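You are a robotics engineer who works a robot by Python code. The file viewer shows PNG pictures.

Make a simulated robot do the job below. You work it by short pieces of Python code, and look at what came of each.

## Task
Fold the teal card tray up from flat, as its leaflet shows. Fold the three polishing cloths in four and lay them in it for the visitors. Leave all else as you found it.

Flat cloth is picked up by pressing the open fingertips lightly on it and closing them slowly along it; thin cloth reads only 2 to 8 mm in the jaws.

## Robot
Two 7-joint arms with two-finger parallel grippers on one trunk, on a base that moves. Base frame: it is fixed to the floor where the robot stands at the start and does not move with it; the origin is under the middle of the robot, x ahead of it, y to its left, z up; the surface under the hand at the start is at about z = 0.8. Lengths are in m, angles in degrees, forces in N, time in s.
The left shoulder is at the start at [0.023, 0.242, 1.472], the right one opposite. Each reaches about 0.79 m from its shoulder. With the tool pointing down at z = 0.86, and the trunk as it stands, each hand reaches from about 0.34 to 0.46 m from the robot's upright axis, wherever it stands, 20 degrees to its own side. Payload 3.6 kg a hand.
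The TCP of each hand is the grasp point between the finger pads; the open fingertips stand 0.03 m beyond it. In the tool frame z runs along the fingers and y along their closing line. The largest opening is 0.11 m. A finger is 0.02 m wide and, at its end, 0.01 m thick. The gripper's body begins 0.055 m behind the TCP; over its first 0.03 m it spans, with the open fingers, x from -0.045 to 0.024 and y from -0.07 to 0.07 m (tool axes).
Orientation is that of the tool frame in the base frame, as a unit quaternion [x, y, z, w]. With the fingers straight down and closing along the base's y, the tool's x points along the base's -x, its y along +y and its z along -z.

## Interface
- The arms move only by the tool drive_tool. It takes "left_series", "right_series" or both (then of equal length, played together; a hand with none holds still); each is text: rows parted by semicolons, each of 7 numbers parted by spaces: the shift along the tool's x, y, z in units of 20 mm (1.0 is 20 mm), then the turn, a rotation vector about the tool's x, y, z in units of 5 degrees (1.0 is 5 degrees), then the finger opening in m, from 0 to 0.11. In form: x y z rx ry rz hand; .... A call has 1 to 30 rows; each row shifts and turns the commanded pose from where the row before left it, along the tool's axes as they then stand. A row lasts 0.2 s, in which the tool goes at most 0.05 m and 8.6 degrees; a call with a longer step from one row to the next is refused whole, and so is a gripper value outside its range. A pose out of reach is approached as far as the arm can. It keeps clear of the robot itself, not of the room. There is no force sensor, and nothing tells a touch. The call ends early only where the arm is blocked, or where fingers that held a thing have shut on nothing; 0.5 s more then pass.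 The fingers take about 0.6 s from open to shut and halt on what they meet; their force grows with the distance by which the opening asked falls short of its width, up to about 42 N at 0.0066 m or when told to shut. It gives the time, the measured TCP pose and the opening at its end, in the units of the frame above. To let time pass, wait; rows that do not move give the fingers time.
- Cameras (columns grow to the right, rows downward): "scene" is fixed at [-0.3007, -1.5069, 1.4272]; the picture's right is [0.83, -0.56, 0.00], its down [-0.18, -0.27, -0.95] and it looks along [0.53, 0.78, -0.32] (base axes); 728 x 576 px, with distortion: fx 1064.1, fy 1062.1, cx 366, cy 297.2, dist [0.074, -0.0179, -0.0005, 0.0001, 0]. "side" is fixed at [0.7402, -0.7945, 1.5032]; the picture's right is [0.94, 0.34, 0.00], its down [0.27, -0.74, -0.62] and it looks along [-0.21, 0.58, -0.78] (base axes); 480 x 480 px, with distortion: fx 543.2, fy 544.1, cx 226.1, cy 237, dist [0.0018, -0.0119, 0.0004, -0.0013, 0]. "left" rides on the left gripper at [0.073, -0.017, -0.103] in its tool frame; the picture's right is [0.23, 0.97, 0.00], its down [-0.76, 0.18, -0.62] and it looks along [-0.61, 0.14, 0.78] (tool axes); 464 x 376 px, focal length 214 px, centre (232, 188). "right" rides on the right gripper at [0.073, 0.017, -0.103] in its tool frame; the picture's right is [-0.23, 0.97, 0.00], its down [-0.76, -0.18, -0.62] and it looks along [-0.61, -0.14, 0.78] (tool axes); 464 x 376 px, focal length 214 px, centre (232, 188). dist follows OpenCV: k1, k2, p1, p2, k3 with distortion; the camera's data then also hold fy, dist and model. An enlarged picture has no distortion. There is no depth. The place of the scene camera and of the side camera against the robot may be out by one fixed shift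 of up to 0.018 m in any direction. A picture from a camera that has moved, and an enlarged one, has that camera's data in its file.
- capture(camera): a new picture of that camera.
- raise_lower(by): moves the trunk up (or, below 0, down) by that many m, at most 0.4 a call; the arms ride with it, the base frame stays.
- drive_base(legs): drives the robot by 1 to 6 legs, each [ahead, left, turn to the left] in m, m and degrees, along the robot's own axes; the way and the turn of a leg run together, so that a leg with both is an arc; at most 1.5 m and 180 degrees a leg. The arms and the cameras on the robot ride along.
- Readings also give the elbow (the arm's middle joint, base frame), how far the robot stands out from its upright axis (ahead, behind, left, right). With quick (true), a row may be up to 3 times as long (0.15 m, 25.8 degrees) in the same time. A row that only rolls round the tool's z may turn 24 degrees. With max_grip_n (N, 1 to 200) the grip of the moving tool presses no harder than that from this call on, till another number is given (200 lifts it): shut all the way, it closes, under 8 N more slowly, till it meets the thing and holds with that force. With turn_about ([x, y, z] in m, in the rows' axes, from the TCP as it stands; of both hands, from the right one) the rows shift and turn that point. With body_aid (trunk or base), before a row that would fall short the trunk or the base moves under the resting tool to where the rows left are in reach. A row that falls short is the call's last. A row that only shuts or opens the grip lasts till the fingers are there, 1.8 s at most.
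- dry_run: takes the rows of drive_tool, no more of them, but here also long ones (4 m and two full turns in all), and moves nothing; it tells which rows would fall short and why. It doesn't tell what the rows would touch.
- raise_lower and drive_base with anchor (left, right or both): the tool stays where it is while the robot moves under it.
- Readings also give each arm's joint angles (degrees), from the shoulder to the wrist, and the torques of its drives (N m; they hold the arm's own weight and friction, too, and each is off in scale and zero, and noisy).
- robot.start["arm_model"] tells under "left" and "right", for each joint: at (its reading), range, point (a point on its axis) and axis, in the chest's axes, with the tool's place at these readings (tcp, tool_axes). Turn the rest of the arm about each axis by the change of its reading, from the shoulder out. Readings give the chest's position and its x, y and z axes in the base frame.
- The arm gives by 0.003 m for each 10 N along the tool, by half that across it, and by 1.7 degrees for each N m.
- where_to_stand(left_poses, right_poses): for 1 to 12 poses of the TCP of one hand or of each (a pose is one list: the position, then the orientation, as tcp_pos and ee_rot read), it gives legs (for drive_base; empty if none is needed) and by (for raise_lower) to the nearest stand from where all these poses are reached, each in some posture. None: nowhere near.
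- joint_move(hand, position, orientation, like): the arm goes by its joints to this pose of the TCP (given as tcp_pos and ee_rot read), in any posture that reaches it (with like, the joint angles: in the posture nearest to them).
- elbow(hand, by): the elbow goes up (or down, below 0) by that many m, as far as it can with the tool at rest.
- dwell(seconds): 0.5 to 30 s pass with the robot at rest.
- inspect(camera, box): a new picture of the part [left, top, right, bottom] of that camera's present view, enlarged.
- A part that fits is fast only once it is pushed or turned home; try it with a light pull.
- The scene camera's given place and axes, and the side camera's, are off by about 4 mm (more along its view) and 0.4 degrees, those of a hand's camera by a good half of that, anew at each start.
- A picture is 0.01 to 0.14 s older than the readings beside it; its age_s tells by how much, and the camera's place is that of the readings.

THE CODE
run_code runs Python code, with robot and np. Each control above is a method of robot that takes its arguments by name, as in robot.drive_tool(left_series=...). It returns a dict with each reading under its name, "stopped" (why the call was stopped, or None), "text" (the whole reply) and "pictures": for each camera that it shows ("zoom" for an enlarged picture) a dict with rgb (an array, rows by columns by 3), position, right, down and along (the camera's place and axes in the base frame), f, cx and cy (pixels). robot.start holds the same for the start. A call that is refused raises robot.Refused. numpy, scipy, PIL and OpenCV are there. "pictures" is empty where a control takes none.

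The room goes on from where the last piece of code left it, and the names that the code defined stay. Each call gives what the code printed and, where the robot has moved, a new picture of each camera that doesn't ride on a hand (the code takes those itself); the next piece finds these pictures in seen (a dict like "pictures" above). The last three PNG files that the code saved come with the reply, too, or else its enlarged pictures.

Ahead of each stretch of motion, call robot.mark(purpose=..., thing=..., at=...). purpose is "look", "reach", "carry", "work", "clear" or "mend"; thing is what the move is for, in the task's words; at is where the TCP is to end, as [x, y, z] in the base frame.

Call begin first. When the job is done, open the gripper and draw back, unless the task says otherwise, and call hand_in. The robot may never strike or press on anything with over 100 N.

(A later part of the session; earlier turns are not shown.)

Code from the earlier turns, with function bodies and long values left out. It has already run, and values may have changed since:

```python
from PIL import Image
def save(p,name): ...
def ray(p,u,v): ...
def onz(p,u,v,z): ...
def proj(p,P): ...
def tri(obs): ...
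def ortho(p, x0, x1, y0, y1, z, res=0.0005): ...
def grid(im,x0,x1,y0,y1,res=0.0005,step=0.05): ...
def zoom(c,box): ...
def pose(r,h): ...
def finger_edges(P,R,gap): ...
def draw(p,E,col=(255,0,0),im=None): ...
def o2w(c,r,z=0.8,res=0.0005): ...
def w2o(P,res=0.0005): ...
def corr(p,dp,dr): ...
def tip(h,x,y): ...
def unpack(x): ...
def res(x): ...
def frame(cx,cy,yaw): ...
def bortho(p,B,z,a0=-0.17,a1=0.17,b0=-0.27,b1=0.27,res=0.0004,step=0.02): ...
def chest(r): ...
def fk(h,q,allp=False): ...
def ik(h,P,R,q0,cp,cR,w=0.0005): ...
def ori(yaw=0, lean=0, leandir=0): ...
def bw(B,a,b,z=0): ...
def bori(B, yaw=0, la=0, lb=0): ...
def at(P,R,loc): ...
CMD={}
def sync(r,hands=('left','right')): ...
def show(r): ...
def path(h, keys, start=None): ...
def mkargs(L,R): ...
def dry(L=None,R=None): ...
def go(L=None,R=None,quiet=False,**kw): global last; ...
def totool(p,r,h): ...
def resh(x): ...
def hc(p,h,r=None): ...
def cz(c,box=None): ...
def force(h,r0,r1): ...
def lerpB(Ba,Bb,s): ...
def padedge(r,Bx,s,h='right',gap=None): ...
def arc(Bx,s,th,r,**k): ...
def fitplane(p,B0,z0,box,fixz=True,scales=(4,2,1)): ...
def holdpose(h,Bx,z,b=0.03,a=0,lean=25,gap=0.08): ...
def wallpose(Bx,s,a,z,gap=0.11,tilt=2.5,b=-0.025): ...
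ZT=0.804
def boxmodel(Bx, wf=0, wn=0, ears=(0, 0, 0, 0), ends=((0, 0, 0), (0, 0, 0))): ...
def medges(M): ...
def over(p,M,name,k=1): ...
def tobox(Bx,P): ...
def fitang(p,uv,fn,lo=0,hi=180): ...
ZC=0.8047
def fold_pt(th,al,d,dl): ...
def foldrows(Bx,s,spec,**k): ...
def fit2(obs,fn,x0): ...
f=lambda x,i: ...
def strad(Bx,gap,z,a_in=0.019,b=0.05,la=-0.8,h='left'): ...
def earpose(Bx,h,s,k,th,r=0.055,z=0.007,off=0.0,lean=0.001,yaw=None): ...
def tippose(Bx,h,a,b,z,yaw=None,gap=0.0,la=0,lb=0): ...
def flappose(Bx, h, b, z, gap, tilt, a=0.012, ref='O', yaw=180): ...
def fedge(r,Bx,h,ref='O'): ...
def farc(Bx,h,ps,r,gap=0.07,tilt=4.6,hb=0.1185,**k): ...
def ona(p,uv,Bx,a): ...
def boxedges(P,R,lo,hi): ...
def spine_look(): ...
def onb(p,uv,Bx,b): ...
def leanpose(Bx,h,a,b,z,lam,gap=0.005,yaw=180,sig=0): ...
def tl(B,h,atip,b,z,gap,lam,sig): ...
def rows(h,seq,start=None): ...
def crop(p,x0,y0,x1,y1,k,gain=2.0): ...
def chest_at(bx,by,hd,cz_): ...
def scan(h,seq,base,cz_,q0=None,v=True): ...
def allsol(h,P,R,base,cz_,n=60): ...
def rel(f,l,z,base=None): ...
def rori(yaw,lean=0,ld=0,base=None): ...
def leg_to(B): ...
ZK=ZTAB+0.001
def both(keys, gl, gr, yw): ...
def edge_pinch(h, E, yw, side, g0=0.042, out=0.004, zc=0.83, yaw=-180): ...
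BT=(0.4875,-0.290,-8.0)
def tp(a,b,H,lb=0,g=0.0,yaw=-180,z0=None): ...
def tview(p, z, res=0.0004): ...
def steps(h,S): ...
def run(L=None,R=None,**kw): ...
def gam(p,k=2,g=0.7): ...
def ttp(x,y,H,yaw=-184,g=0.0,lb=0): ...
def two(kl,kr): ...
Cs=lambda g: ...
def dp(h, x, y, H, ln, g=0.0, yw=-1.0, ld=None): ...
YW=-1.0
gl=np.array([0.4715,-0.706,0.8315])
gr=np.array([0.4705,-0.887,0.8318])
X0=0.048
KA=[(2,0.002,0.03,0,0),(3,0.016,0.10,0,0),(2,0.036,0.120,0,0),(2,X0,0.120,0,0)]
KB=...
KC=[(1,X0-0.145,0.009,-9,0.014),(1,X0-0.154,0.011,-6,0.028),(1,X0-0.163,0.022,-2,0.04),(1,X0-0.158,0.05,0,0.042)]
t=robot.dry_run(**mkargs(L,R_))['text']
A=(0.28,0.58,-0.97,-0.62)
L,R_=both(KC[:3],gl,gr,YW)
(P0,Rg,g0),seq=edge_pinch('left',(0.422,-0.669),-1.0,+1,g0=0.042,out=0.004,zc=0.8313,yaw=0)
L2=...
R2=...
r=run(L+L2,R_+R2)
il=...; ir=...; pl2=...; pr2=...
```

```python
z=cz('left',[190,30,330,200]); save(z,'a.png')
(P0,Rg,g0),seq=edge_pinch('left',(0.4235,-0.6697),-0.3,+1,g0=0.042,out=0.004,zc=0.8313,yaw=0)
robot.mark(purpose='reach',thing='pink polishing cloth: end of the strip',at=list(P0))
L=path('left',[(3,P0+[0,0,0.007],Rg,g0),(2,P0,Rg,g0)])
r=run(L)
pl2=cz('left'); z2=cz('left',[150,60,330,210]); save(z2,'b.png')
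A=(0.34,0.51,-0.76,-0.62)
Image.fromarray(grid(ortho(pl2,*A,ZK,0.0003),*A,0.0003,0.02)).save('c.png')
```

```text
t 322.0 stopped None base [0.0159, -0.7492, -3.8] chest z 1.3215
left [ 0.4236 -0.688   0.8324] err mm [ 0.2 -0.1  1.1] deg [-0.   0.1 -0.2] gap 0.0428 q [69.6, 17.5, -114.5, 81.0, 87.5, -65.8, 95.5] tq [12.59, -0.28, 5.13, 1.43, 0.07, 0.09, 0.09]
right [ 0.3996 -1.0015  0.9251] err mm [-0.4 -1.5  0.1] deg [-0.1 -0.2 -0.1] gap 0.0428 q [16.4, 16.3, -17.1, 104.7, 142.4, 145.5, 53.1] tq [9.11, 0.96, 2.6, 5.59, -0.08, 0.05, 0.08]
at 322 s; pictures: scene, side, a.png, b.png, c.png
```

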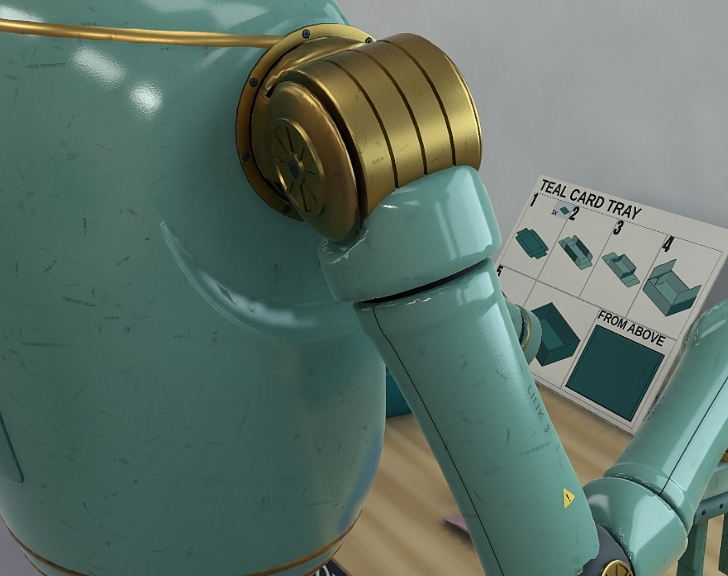

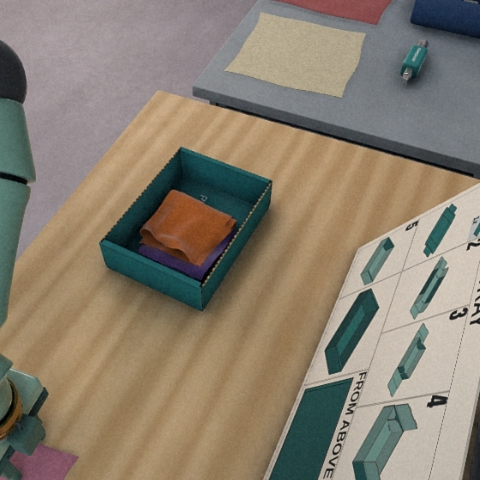

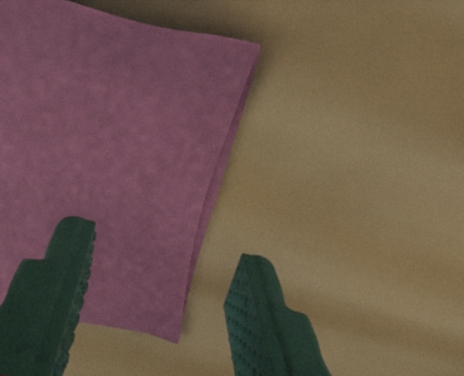

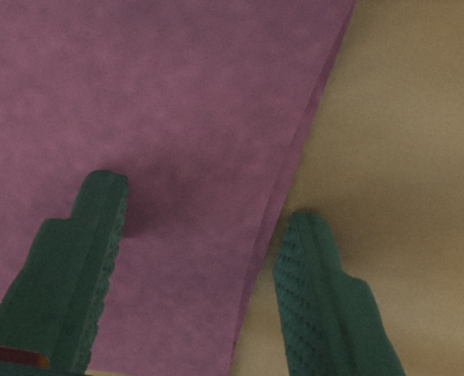

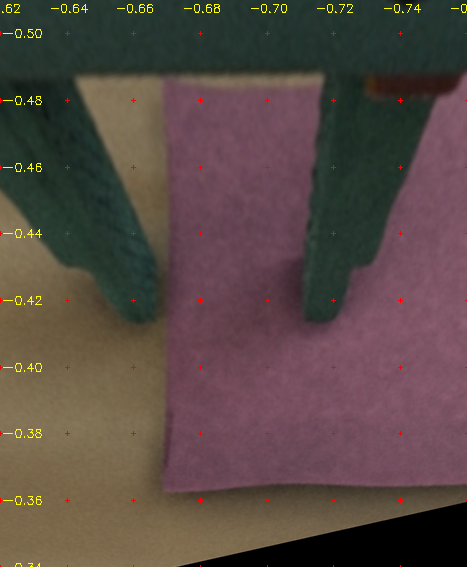

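```python
robot.mark(purpose='work',thing='pink polishing cloth: pinch the end of the strip',at=list(seq[-1][0]))
r=run(seq)
pl2=cz('left'); save(pl2,'a.png'); z2=cz('left',[140,20,330,210]); save(z2,'b.png')
z3=cz('side',[0,390,90,480]); save(z3,'c.png')
```

```text
t 324.3 stopped None base [0.0159, -0.7492, -3.8] chest z 1.3214
left [ 0.4241 -0.7075  0.8328] err mm [ 0.8 -0.1  1.5] deg [-0.1 -0.  -0.2] gap 0.0036 q [69.2, 14.5, -113.9, 78.7, 88.2, -66.7, 96.3] tq [12.21, -0.23, 5.01, 0.87, 0.07, 0.03, 0.06]
right [ 0.3995 -1.0016  0.9251] err mm [-0.5 -1.6  0.1] deg [-0.  -0.3 -0.1] gap 0.0428 q [16.4, 16.3, -17.1, 104.7, 142.4, 145.5, 53.1] tq [9.66, 1.65, 2.62, 5.87, -0.09, 0.08, 0.08]
at 324 s; pictures: scene, side, a.png, b.png, c.png
```

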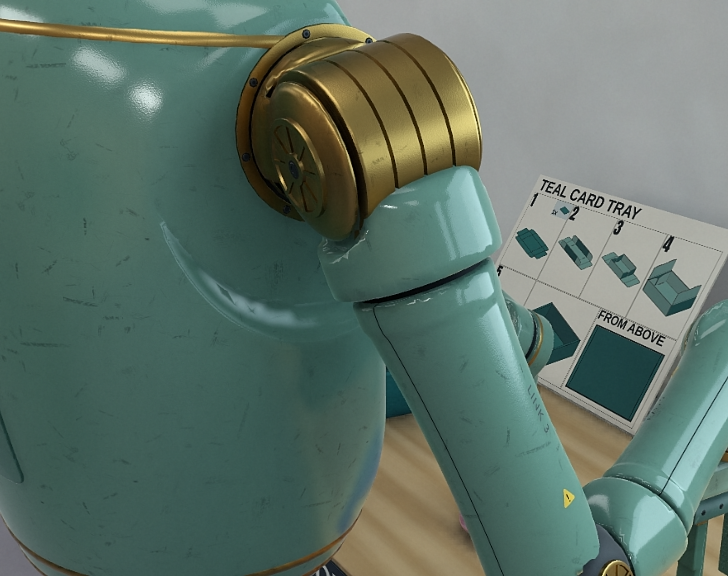

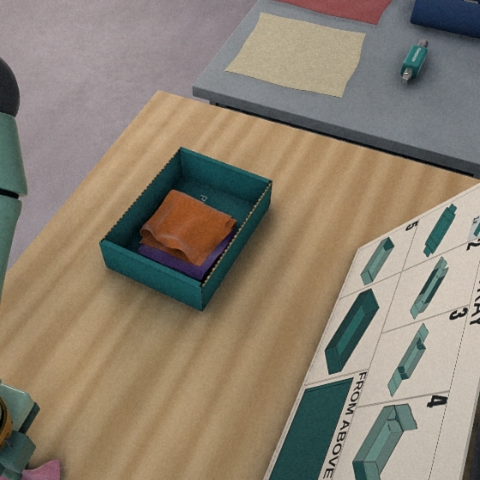

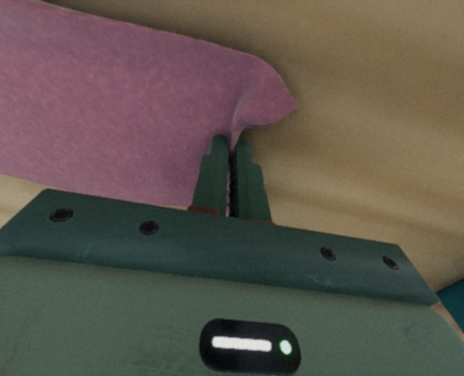

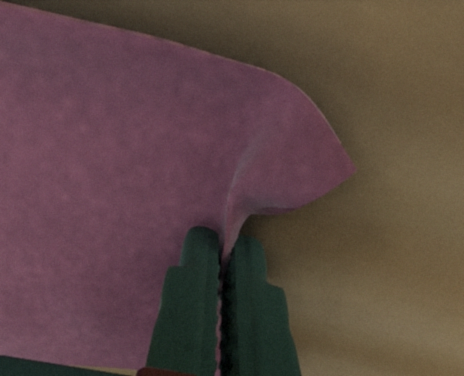

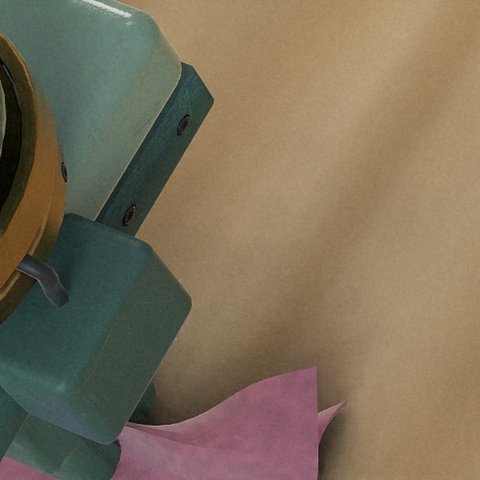

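```python
robot.mark(purpose='carry',thing='pink polishing cloth: to the tray',at=list(tp(0.0,0.075,0.305,0,0,0)[0]))
L=path('left',[(3,np.array([0.425,-0.705,0.885]),ori(-0.5),0),(5,np.array([0.433,-0.675,1.02]),ori(-2),0),(4,np.array([0.447,-0.60,1.11]),ori(-5),0),(4,np.array([0.462,-0.50,1.135]),ori(-8),0)])
r=run(L)
p=cz('side'); save(cz('side',[0,150,260,410]),'a.png'); save(cz('left'),'b.png'); ps=cz('scene'); 
```

```text
t 328.0 stopped None base [0.0159, -0.7492, -3.8] chest z 1.3218
left [ 0.4623 -0.499   1.1346] err mm [ 0.3  1.  -0.4] deg [-0.  -0.1  0.2] gap 0.0035 q [107.9, 56.2, -108.1, 110.1, 125.8, -98.3, 78.0] tq [13.37, -2.25, 7.6, -0.64, -0.01, -0.03, 0.06]
right [ 0.3997 -1.0013  0.925 ] err mm [-0.3 -1.3  0. ] deg [-0.  -0.3 -0.1] gap 0.0428 q [16.4, 16.2, -17.1, 104.6, 142.4, 145.4, 53.1] tq [9.92, 2.23, 2.24, 5.79, -0.12, 0.08, 0.06]
at 329 s; pictures: scene, side, a.png, b.png
```

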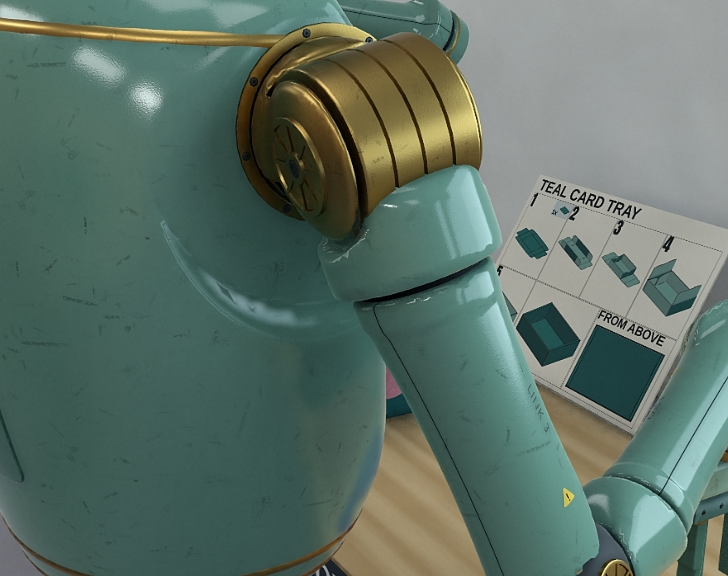

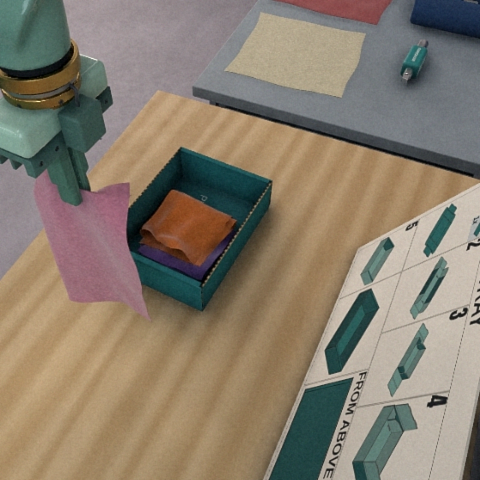

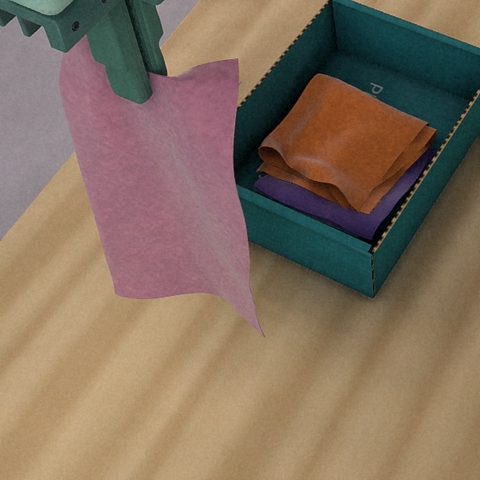

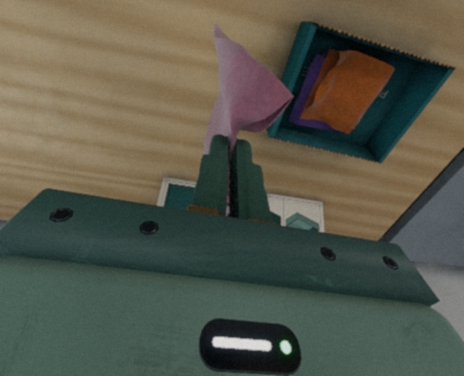

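```python
ps=cz('side',[0,150,260,410]); pl=cz('left')
zl=cz('left',[180,0,420,180]); save(zl,'b.png')
def tb(P): return np.round(tobox(BT,P),4)
print(tb(at(CMD['left'][0],CMD['left'][1],[0,0,-0.03])))
```

```text
[ 0.004  -0.2115  0.301 ]
at 330 s; pictures: b.png
```

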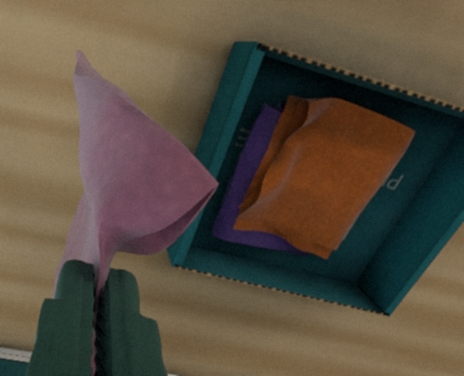

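```python
for nm,(u,v),(u2,v2) in [('pink near bottom',(116,295),(79,51)),('orange near-left',(319,74),(415,131)),('orange far-left top',(427,124),(334,251)),('orange far-right',(362,206),(237,226))]:
    P,e=tri([(ps,u,v),(zl,u2,v2)]); print(nm,P.round(4),tb(P),np.round(e,4))
print(ZT,ZC)
P=tri([(ps,116,295),(zl,79,51)])[0]
print('far bottom', tb(onz(ps,264,335,P[2])), 'mid', tb(onz(ps,210,293,P[2])))
```

```text
pink near bottom [ 0.4005 -0.5187  0.875 ] [-0.0543 -0.2386  0.071 ] [0.0021 0.0021]
orange near-left [ 0.4311 -0.2288  0.8322] [-0.0644  0.0528  0.0282] [0.0021 0.0021]
orange far-left top [ 0.544  -0.2474  0.8273] [0.05   0.0501 0.0233] [0.0025 0.0025]
orange far-right [ 0.5255 -0.3569  0.8342] [ 0.0469 -0.061   0.0302] [0.0013 0.0013]
0.804 0.8047
far bottom [ 0.0579 -0.2172  0.071 ] mid [ 0.0041 -0.2068  0.071 ]
at 330 s; pictures: none, as the robot has not moved
```

```python
a0=-0.002
K=[(3,*tp(a0,-0.14,0.315,0,0,0)),(4,*tp(a0,0.02,0.315,0,0,0)),(4,*tp(a0,0.088,0.295,0,0,0)),(3,*tp(a0,0.092,0.258,0,0,0)),(2,*tp(a0,0.084,0.243,0,0,0))]
K1b=[(2,*tp(a0,0.055,0.238,0,0,0)),(2,*tp(a0,0.025,0.226,0,0,0)),(2,*tp(a0,-0.018,0.198,0,0,0)),(2,*tp(a0,-0.058,0.162,0,0,0)),(3,*tp(a0,-0.090,0.130,0,0,0))]
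Lall=path('left',K+K1b); print(steps('left',Lall),robot.dry_run(**mkargs(Lall,None))['text'][:300])
r=run(path('left',K))
if r:
    p=cz('side',[60,60,300,300]); save(p,'a.png'); save(cz('left'),'b.png')
```

```text
(np.float64(0.0457), np.float64(0.0)) every row is in reach
t 333.5 stopped None base [0.0159, -0.7492, -3.8] chest z 1.3213
left [ 0.4968 -0.2062  1.077 ] err mm [-0.4  0.3 -0.7] deg [ 0.1 -0.   0.2] gap 0.0035 q [96.5, 71.6, -105.4, 69.4, 123.7, -94.5, 21.3] tq [11.8, -0.36, 7.36, -0.72, 0.07, -0.07, 0.04]
right [ 0.3998 -1.0014  0.9249] err mm [-0.2 -1.4 -0.1] deg [-0.1 -0.2 -0.1] gap 0.0428 q [16.5, 16.3, -17.1, 104.7, 142.4, 145.5, 53.1] tq [9.91, 1.39, 2.57, 5.77, -0.07, 0.1, 0.07]
at 334 s; pictures: scene, side, a.png, b.png
```

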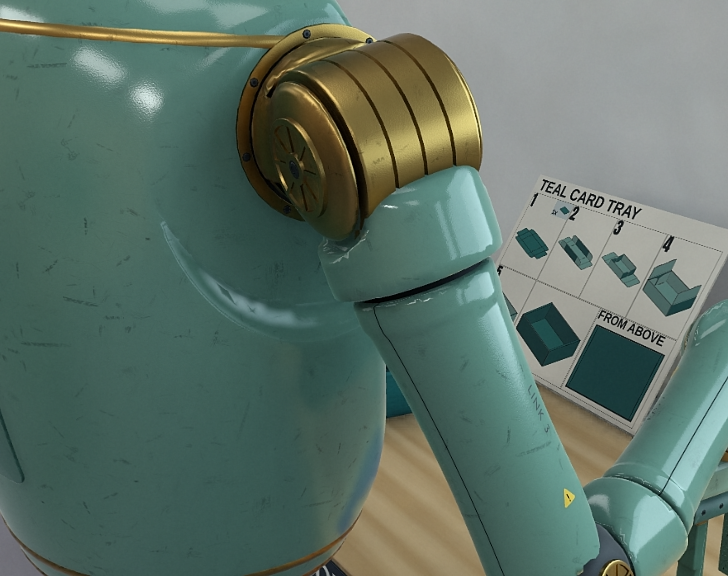

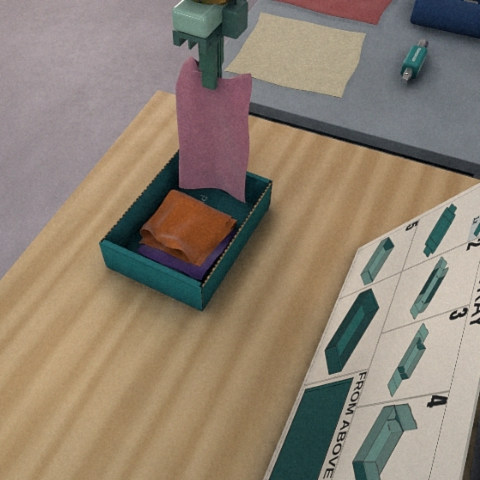

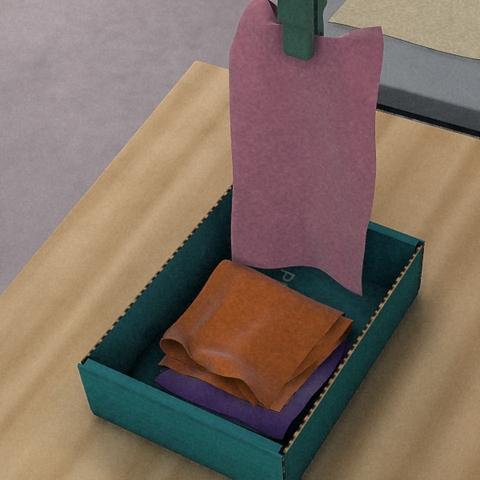

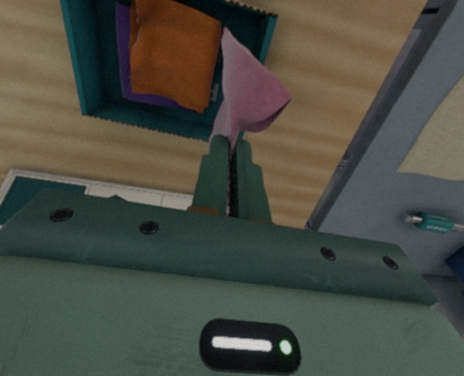

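```python
pl=cz('left')
P,e=tri([(p,232,260),(pl,224,27)]); print(tb(P),e)
def onb(p,u,v,b):
    o,d=ray(p,u,v); o_=tobox(BT,o); d_=tobox(BT,o+d)-o_; return o_+d_*(b-o_[1])/d_[1]
for b in (0.06,0.07,0.08,0.09): print(b,onb(p,232,260,b).round(3),onb(p,310,267,b).round(3),onb(p,361,295,b).round(3))
```

```text
[-0.0626  0.0617  0.0184] [np.float64(0.0022642070455184187), np.float64(0.0022642070455184404)]
0.06 [-0.064  0.06   0.019] [0.013 0.06  0.049] [0.061 0.06  0.039]
0.07 [-0.071  0.07   0.006] [0.008 0.07  0.037] [0.056 0.07  0.027]
0.08 [-0.078  0.08  -0.007] [0.002 0.08  0.024] [0.051 0.08  0.014]
0.09 [-0.086  0.09  -0.02 ] [-0.004  0.09   0.012] [0.046 0.09  0.002]
at 335 s; pictures: none, as the robot has not moved
```

```python
robot.mark(purpose='work',thing='pink polishing cloth: second fold in the tray',at=list(K1b[-1][1]))
r=run(path('left',K1b))
p=cz('side',[60,90,290,320]); save(p,'a.png'); pl=cz('left'); save(pl,'b.png')
Image.fromarray(tview(pl,ZC+0.029)).save('c.png')
```

```text
t 337.6 stopped None base [0.0159, -0.7492, -3.8] chest z 1.3204
left [ 0.4724 -0.3784  0.9641] err mm [-0.6  0.4 -0.6] deg [-0.1 -0.1  0.2] gap 0.0035 q [86.5, 63.4, -111.9, 93.4, 105.3, -73.5, 48.1] tq [12.0, 1.39, 7.46, 0.22, 0.11, -0.06, 0.01]
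right [ 0.3997 -1.0014  0.925 ] err mm [-0.3 -1.4  0. ] deg [-0.1 -0.2 -0.1] gap 0.0428 q [16.6, 16.4, -17.2, 104.9, 142.4, 145.8, 53.1] tq [9.52, 1.23, 2.62, 5.68, -0.05, 0.03, 0.1]
at 338 s; pictures: scene, side, a.png, b.png, c.png
```

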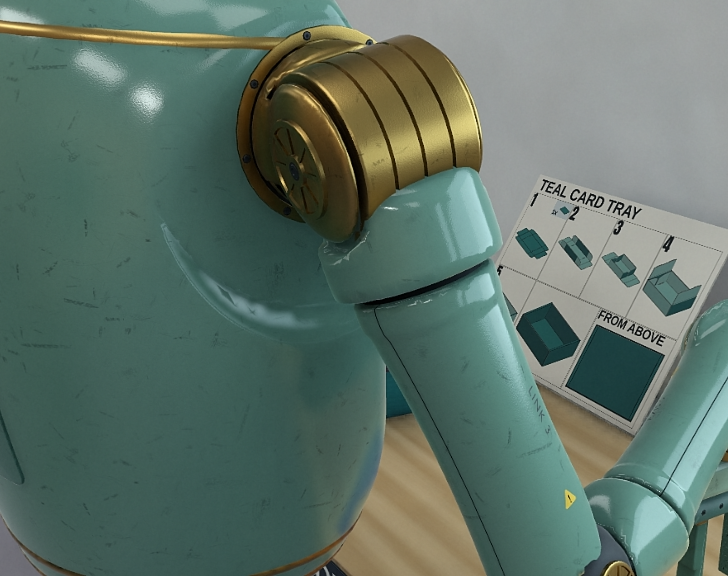

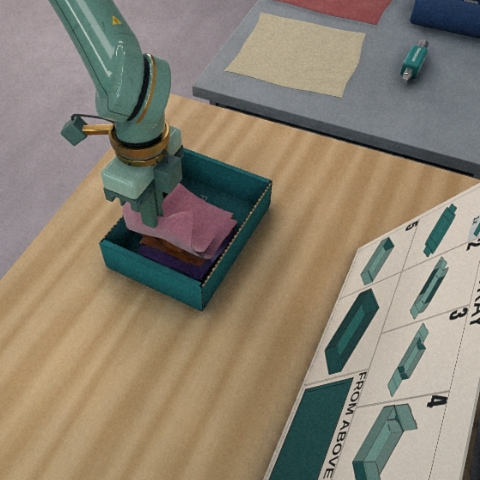

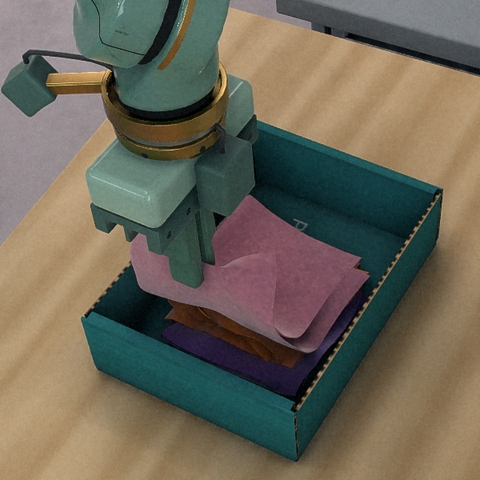

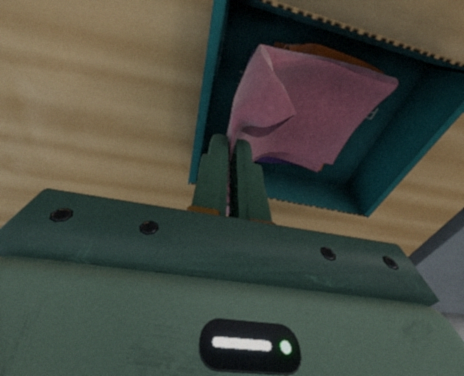

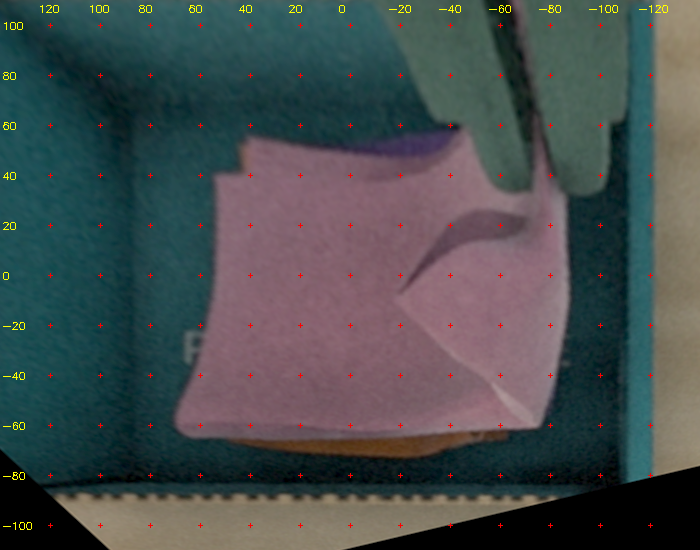

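```python
zs=cz('side',[150,165,255,270]); save(zs,'a.png')
zl=cz('left',[240,30,420,180]); save(zl,'b.png')
Image.fromarray(tview(zs,ZC+0.032)).save('c.png')
```

```text
at 338 s; pictures: a.png, b.png, c.png
```

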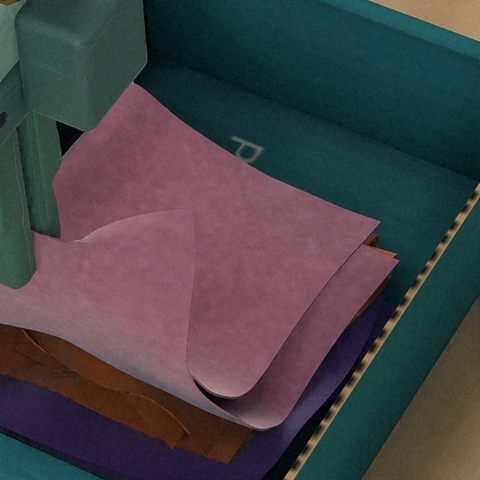

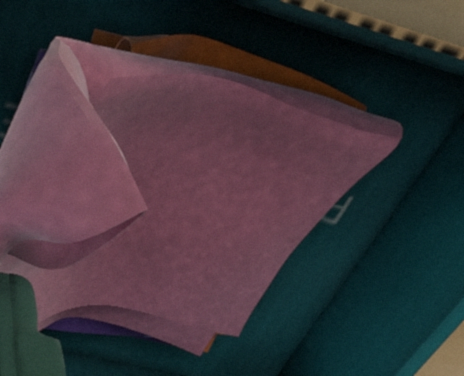

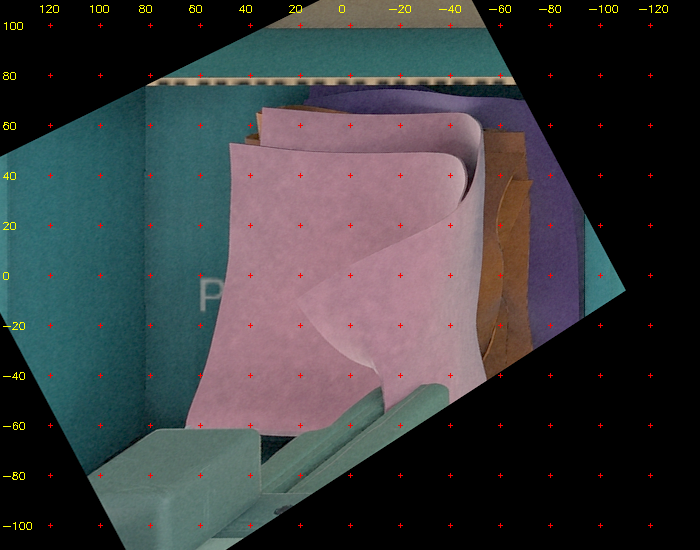

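```python
K2b=[(3,*tp(a0,-0.068,0.115,0,0,0)),(3,*tp(a0,-0.034,0.085,3,0,0)),(3,*tp(a0,0.0,0.058,9,0,0)),(3,*tp(a0,0.021,0.042,16,0,0))]
robot.mark(purpose='work',thing='pink polishing cloth: second fold in the tray',at=list(K2b[-1][1]))
r=run(path('left',K2b))
if r:
    p=cz('side',[100,130,290,320]); save(p,'a.png'); pl=cz('left'); save(pl,'b.png')
    Image.fromarray(np.hstack([tview(pl,ZC+0.036),tview(p,ZC+0.036)])).save('c.png')
```

```text
t 340.4 stopped None base [0.0159, -0.7492, -3.8] chest z 1.3204
left [ 0.4898 -0.26    0.8746] err mm [ 0.2  0.7 -0.9] deg [0.1 0.1 0.2] gap 0.0035 q [63.0, 52.9, -96.5, 39.4, 140.8, -74.8, -8.2] tq [13.23, 6.53, 4.08, -1.29, 0.17, -0.05, 0.1]
right [ 0.4002 -1.0013  0.9249] err mm [ 0.2 -1.3 -0.1] deg [-0.1 -0.2 -0.1] gap 0.0428 q [16.6, 16.4, -17.2, 104.9, 142.3, 145.8, 53.1] tq [9.83, 1.72, 2.57, 5.6, -0.04, 0.02, 0.05]
at 341 s; pictures: scene, side, a.png, b.png, c.png
```

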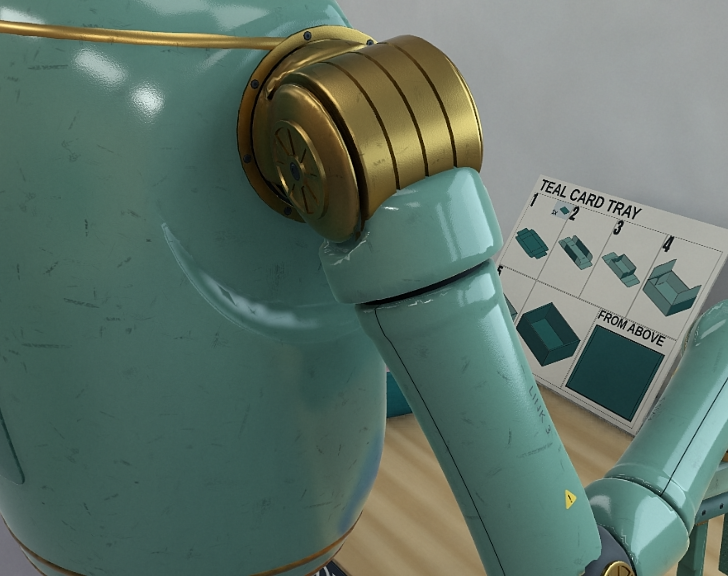

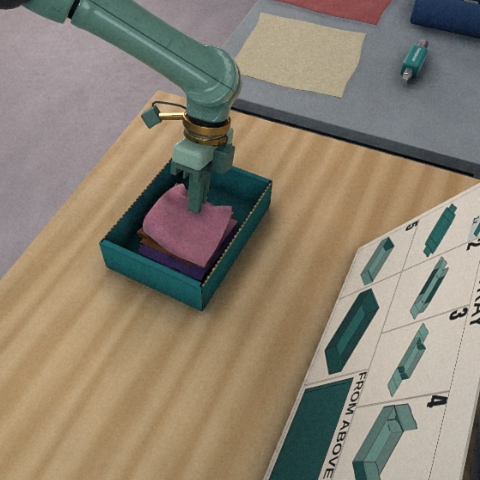

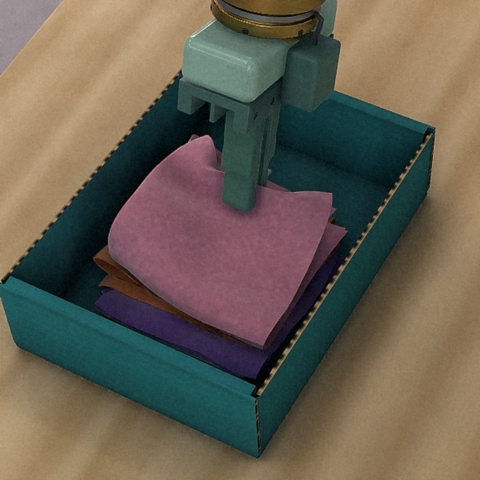

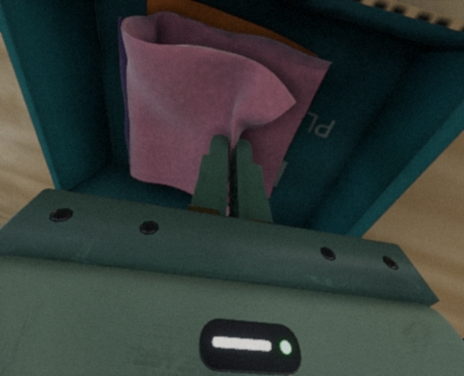

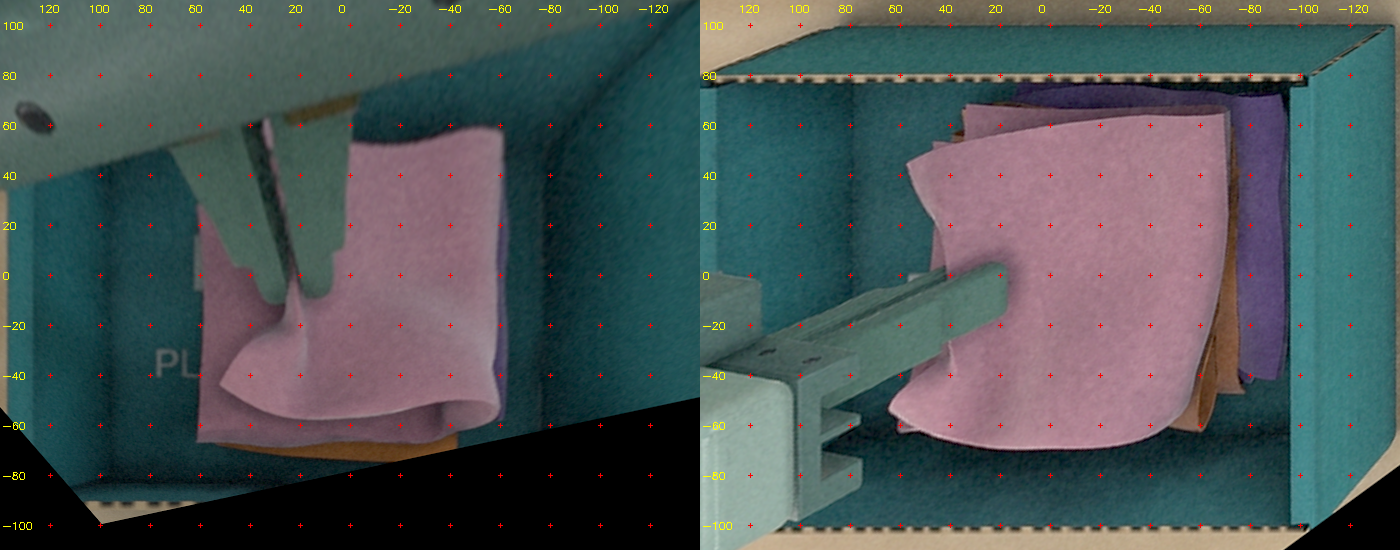

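```python
K3b=[(3,*tp(a0,0.031,0.048,13,0.024,0)),(3,*tp(a0,0.053,0.055,7,0.028,0)),(2,*tp(a0,0.057,0.088,3,0.028,0)),(2,*tp(a0,0.050,0.135,0,0.028,0))]
robot.mark(purpose='clear',thing='pink polishing cloth',at=list(K3b[-1][1]))
r=run(path('left',K3b))
if r:
    p=cz('side',[100,130,290,320]); save(p,'a.png'); pl=cz('left'); save(pl,'b.png')
    Image.fromarray(np.hstack([tview(pl,ZC+0.040),tview(p,ZC+0.040)])).save('c.png')
```

```text
t 343.1 stopped None base [0.0159, -0.7492, -3.8] chest z 1.3211
left [ 0.4918 -0.2397  0.9694] err mm [-0.7  0.5 -0.3] deg [-0.   0.  -0.1] gap 0.0265 q [82.8, 66.9, -107.2, 69.7, 116.7, -74.9, 18.3] tq [11.45, 1.64, 6.94, -1.48, 0.08, -0.01, 0.07]
right [ 0.4002 -1.0011  0.9249] err mm [ 0.2 -1.1 -0.1] deg [-0.1 -0.2 -0.1] gap 0.0428 q [16.5, 16.3, -17.1, 104.7, 142.4, 145.6, 53.1] tq [9.49, 1.92, 2.32, 5.95, -0.07, 0.09, 0.08]
at 343 s; pictures: scene, side, a.png, b.png, c.png
```

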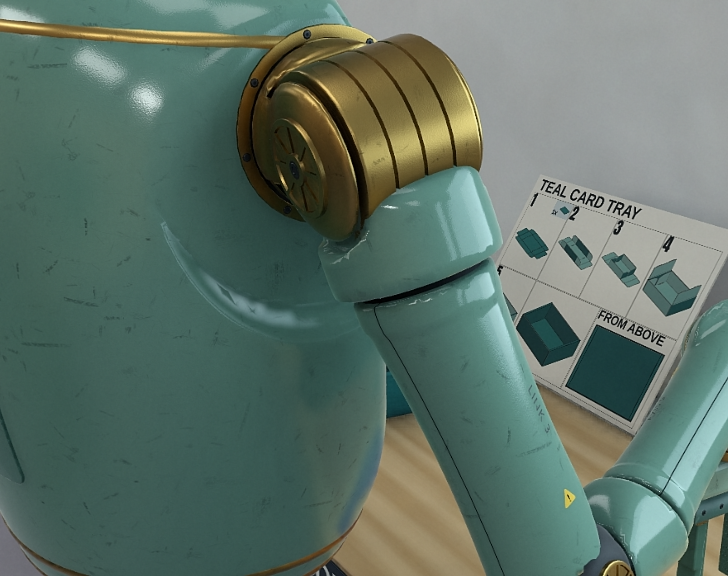

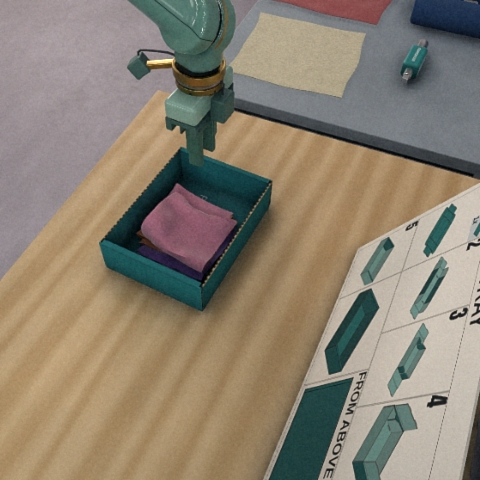

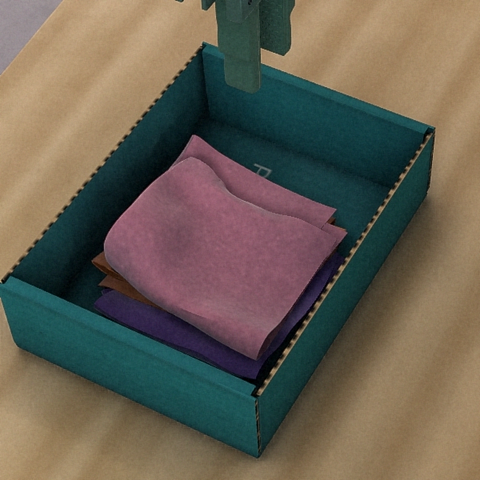

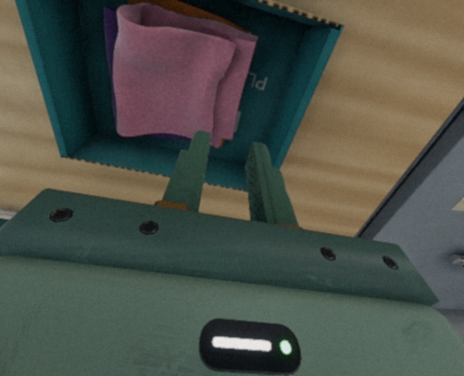

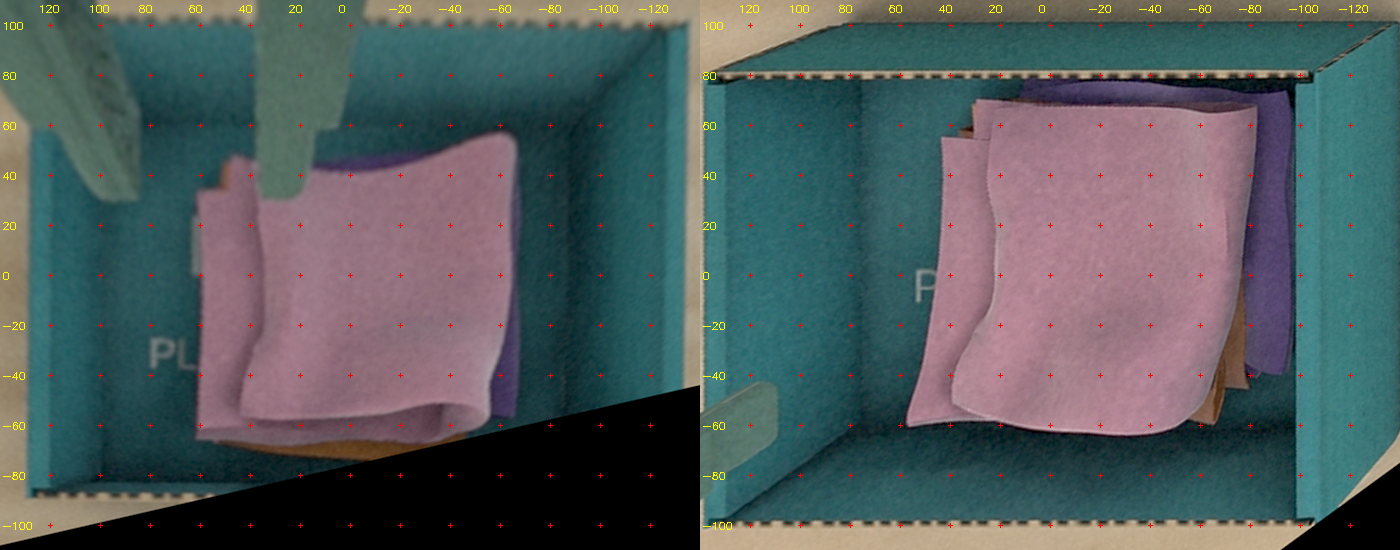

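```python
zs=cz('side',[130,170,250,290]); save(zs,'a.png')
zl=cz('left',[90,0,280,154]); 
Image.fromarray(np.clip(255*(zl['rgb']/255.)**0.7,0,255).astype(np.uint8)).resize((928,752),Image.BICUBIC).save('b.png')
zs2=cz('side',[190,195,250,255]); save(zs2,'c.png')
```

```text
at 343 s; pictures: a.png, b.png, c.png
```

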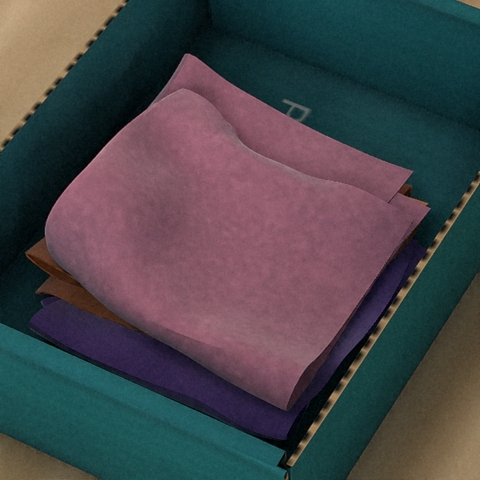

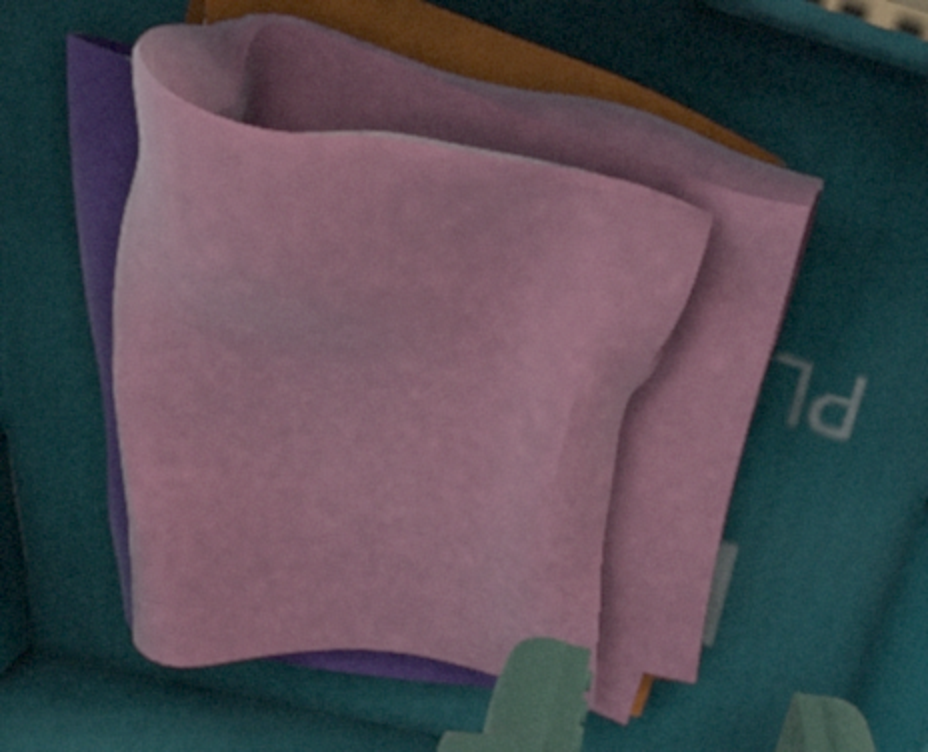

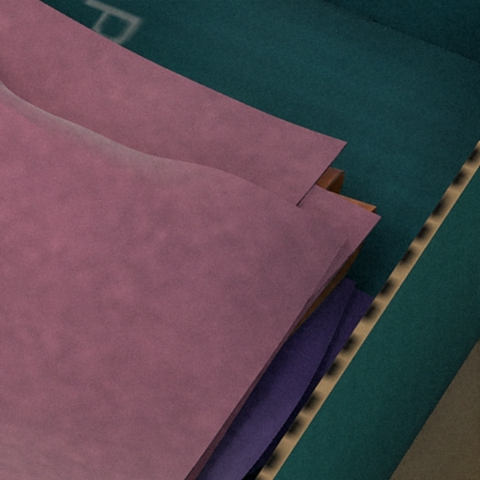

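```python
for nm,(u,v),(u2,v2) in [('lower near',(188,54),(822,185)),('upper near',(184,89),(711,214)),('lower far 1',(413,172),(696,682)),('lower far 2',(430,208),(628,723)),('fold near top',(60,195),(140,50)),('fold far',(298,385),(140,650))]:
    P,e=tri([(zs,u,v),(zl,u2/2,v2/2)]); print(nm,tb(P),np.round(e,4))
print('upper far',tb(onz(zs2,350,238,ZC+0.030)))
```

```text
lower near [-0.0639  0.0635  0.0319] [0.0003 0.0003]
upper near [-0.0548  0.0448  0.0322] [0.0006 0.0006]
lower far 1 [0.0456 0.0644 0.014 ] [0.0008 0.0008]
lower far 2 [0.0611 0.0494 0.0147] [0.0006 0.0006]
fold near top [-0.0562 -0.0458  0.0572] [0.0022 0.0022]
fold far [ 0.0612 -0.0667  0.0315] [0.0024 0.0024]
upper far [0.0641 0.0289 0.0307]
at 343 s; pictures: none, as the robot has not moved
```

```python
robot.mark(purpose='work',thing='pink polishing cloth: stroke the upper half even',at=list(tp(0.0,0.016,0.019,0,0,0)[0]))
K=[(4,*tp(0.0,0.0,0.06,0,0,0)),(2,*tp(0.0,-0.008,0.03,0,0,0)),(2,*tp(0.0,-0.007,0.019,0,0,0)),(4,*tp(0.0,0.016,0.019,0,0,0))]
r=run(path('left',K))
if r:
    p=cz('side',[100,130,290,320]); save(p,'a.png'); pl=cz('left'); save(pl,'b.png')
    Image.fromarray(np.hstack([tview(pl,ZC+0.028),tview(p,ZC+0.028)])).save('c.png')
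```

```text
t 346.1 stopped None base [0.0159, -0.7492, -3.8] chest z 1.3222
left [ 0.4898 -0.2736  0.8532] err mm [ 0.1  0.6 -0.5] deg [-0.1  0.1  0.1] gap 0.0 q [67.3, 54.3, -107.0, 56.1, 115.2, -58.7, 12.0] tq [12.39, 4.55, 5.23, -1.48, 0.1, -0.12, 0.03]
right [ 0.4    -1.0014  0.9249] err mm [ 0.  -1.4 -0.1] deg [-0.  -0.3 -0.1] gap 0.0428 q [16.4, 16.1, -17.0, 104.5, 142.4, 145.3, 53.1] tq [9.63, 1.65, 2.75, 5.72, -0.06, 0.08, 0.07]
at 346 s; pictures: scene, side, a.png, b.png, c.png
```

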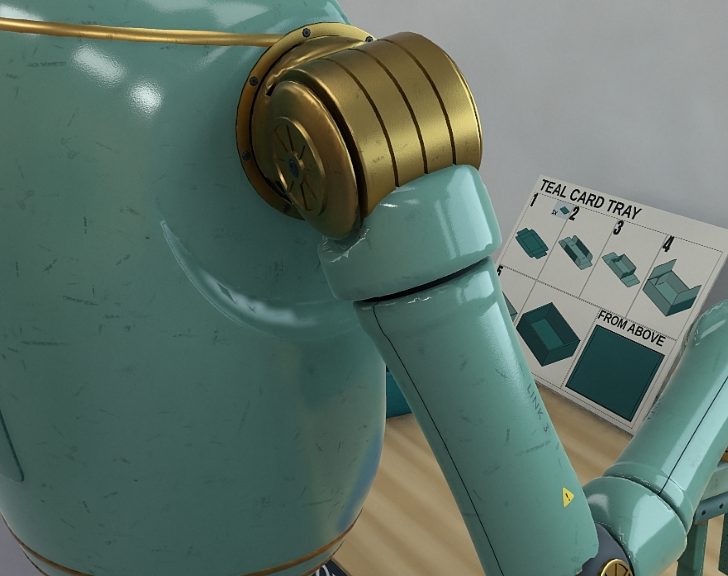

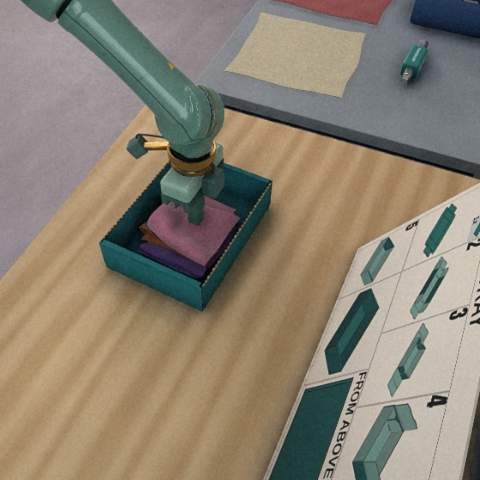

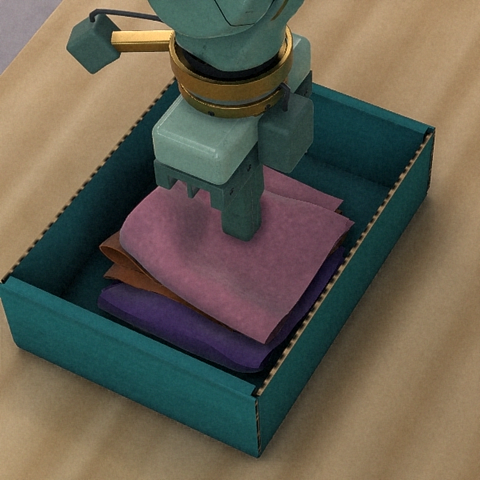

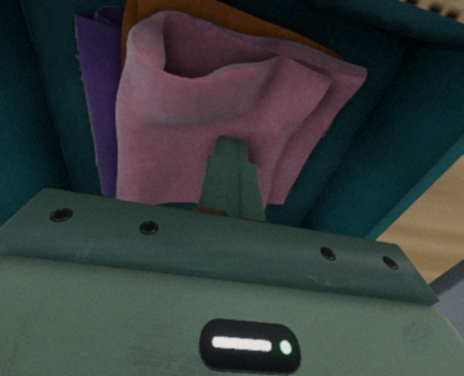

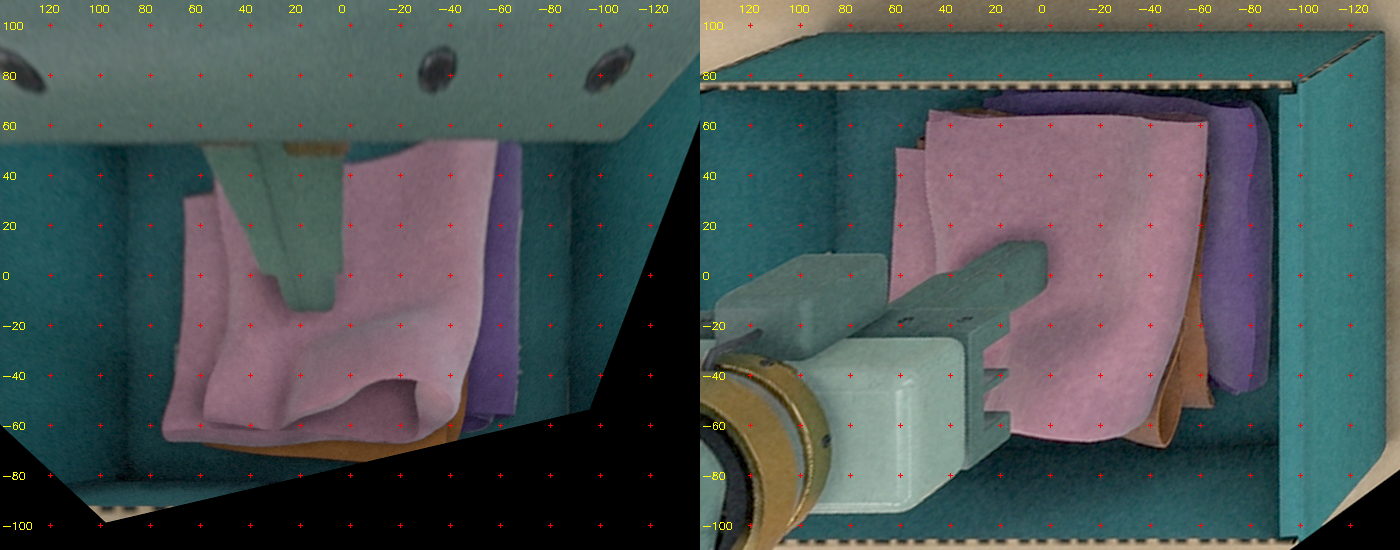

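```python
K=[(2,*tp(0.0,0.016,0.04,0,0,0)),(4,*tp(-0.004,0.012,0.15,0,0.05,0))]
robot.mark(purpose='clear',thing='pink polishing cloth',at=list(K[-1][1]))
r=run(path('left',K))
if r:
    p=cz('side',[100,130,290,320]); save(p,'a.png'); pl=cz('left'); 
    zl=cz('left',[90,0,370,227]); Image.fromarray(np.clip(255*(zl['rgb']/255.)**0.7,0,255).astype(np.uint8)).resize((928,752),Image.BICUBIC).save('b.png')
    Image.fromarray(np.hstack([tview(zl,ZC+0.028),tview(p,ZC+0.028)])).save('c.png')
```

```text
t 347.7 stopped None base [0.0159, -0.7492, -3.8] chest z 1.3204
left [ 0.4844 -0.2779  0.9848] err mm [-0.8 -0.3  0.1] deg [ 0.2 -0.4  0.2] gap 0.0497 q [86.9, 69.0, -109.0, 80.6, 113.1, -76.6, 29.0] tq [11.85, 1.09, 7.13, -0.86, 0.07, -0.13, 0.03]
right [ 0.3998 -1.0013  0.9249] err mm [-0.2 -1.3 -0.1] deg [-0.  -0.3 -0.1] gap 0.0428 q [16.5, 16.4, -17.2, 104.8, 142.4, 145.8, 53.1] tq [9.38, 1.65, 2.37, 6.01, -0.1, 0.13, 0.09]
at 348 s; pictures: scene, side, a.png, b.png, c.png
```

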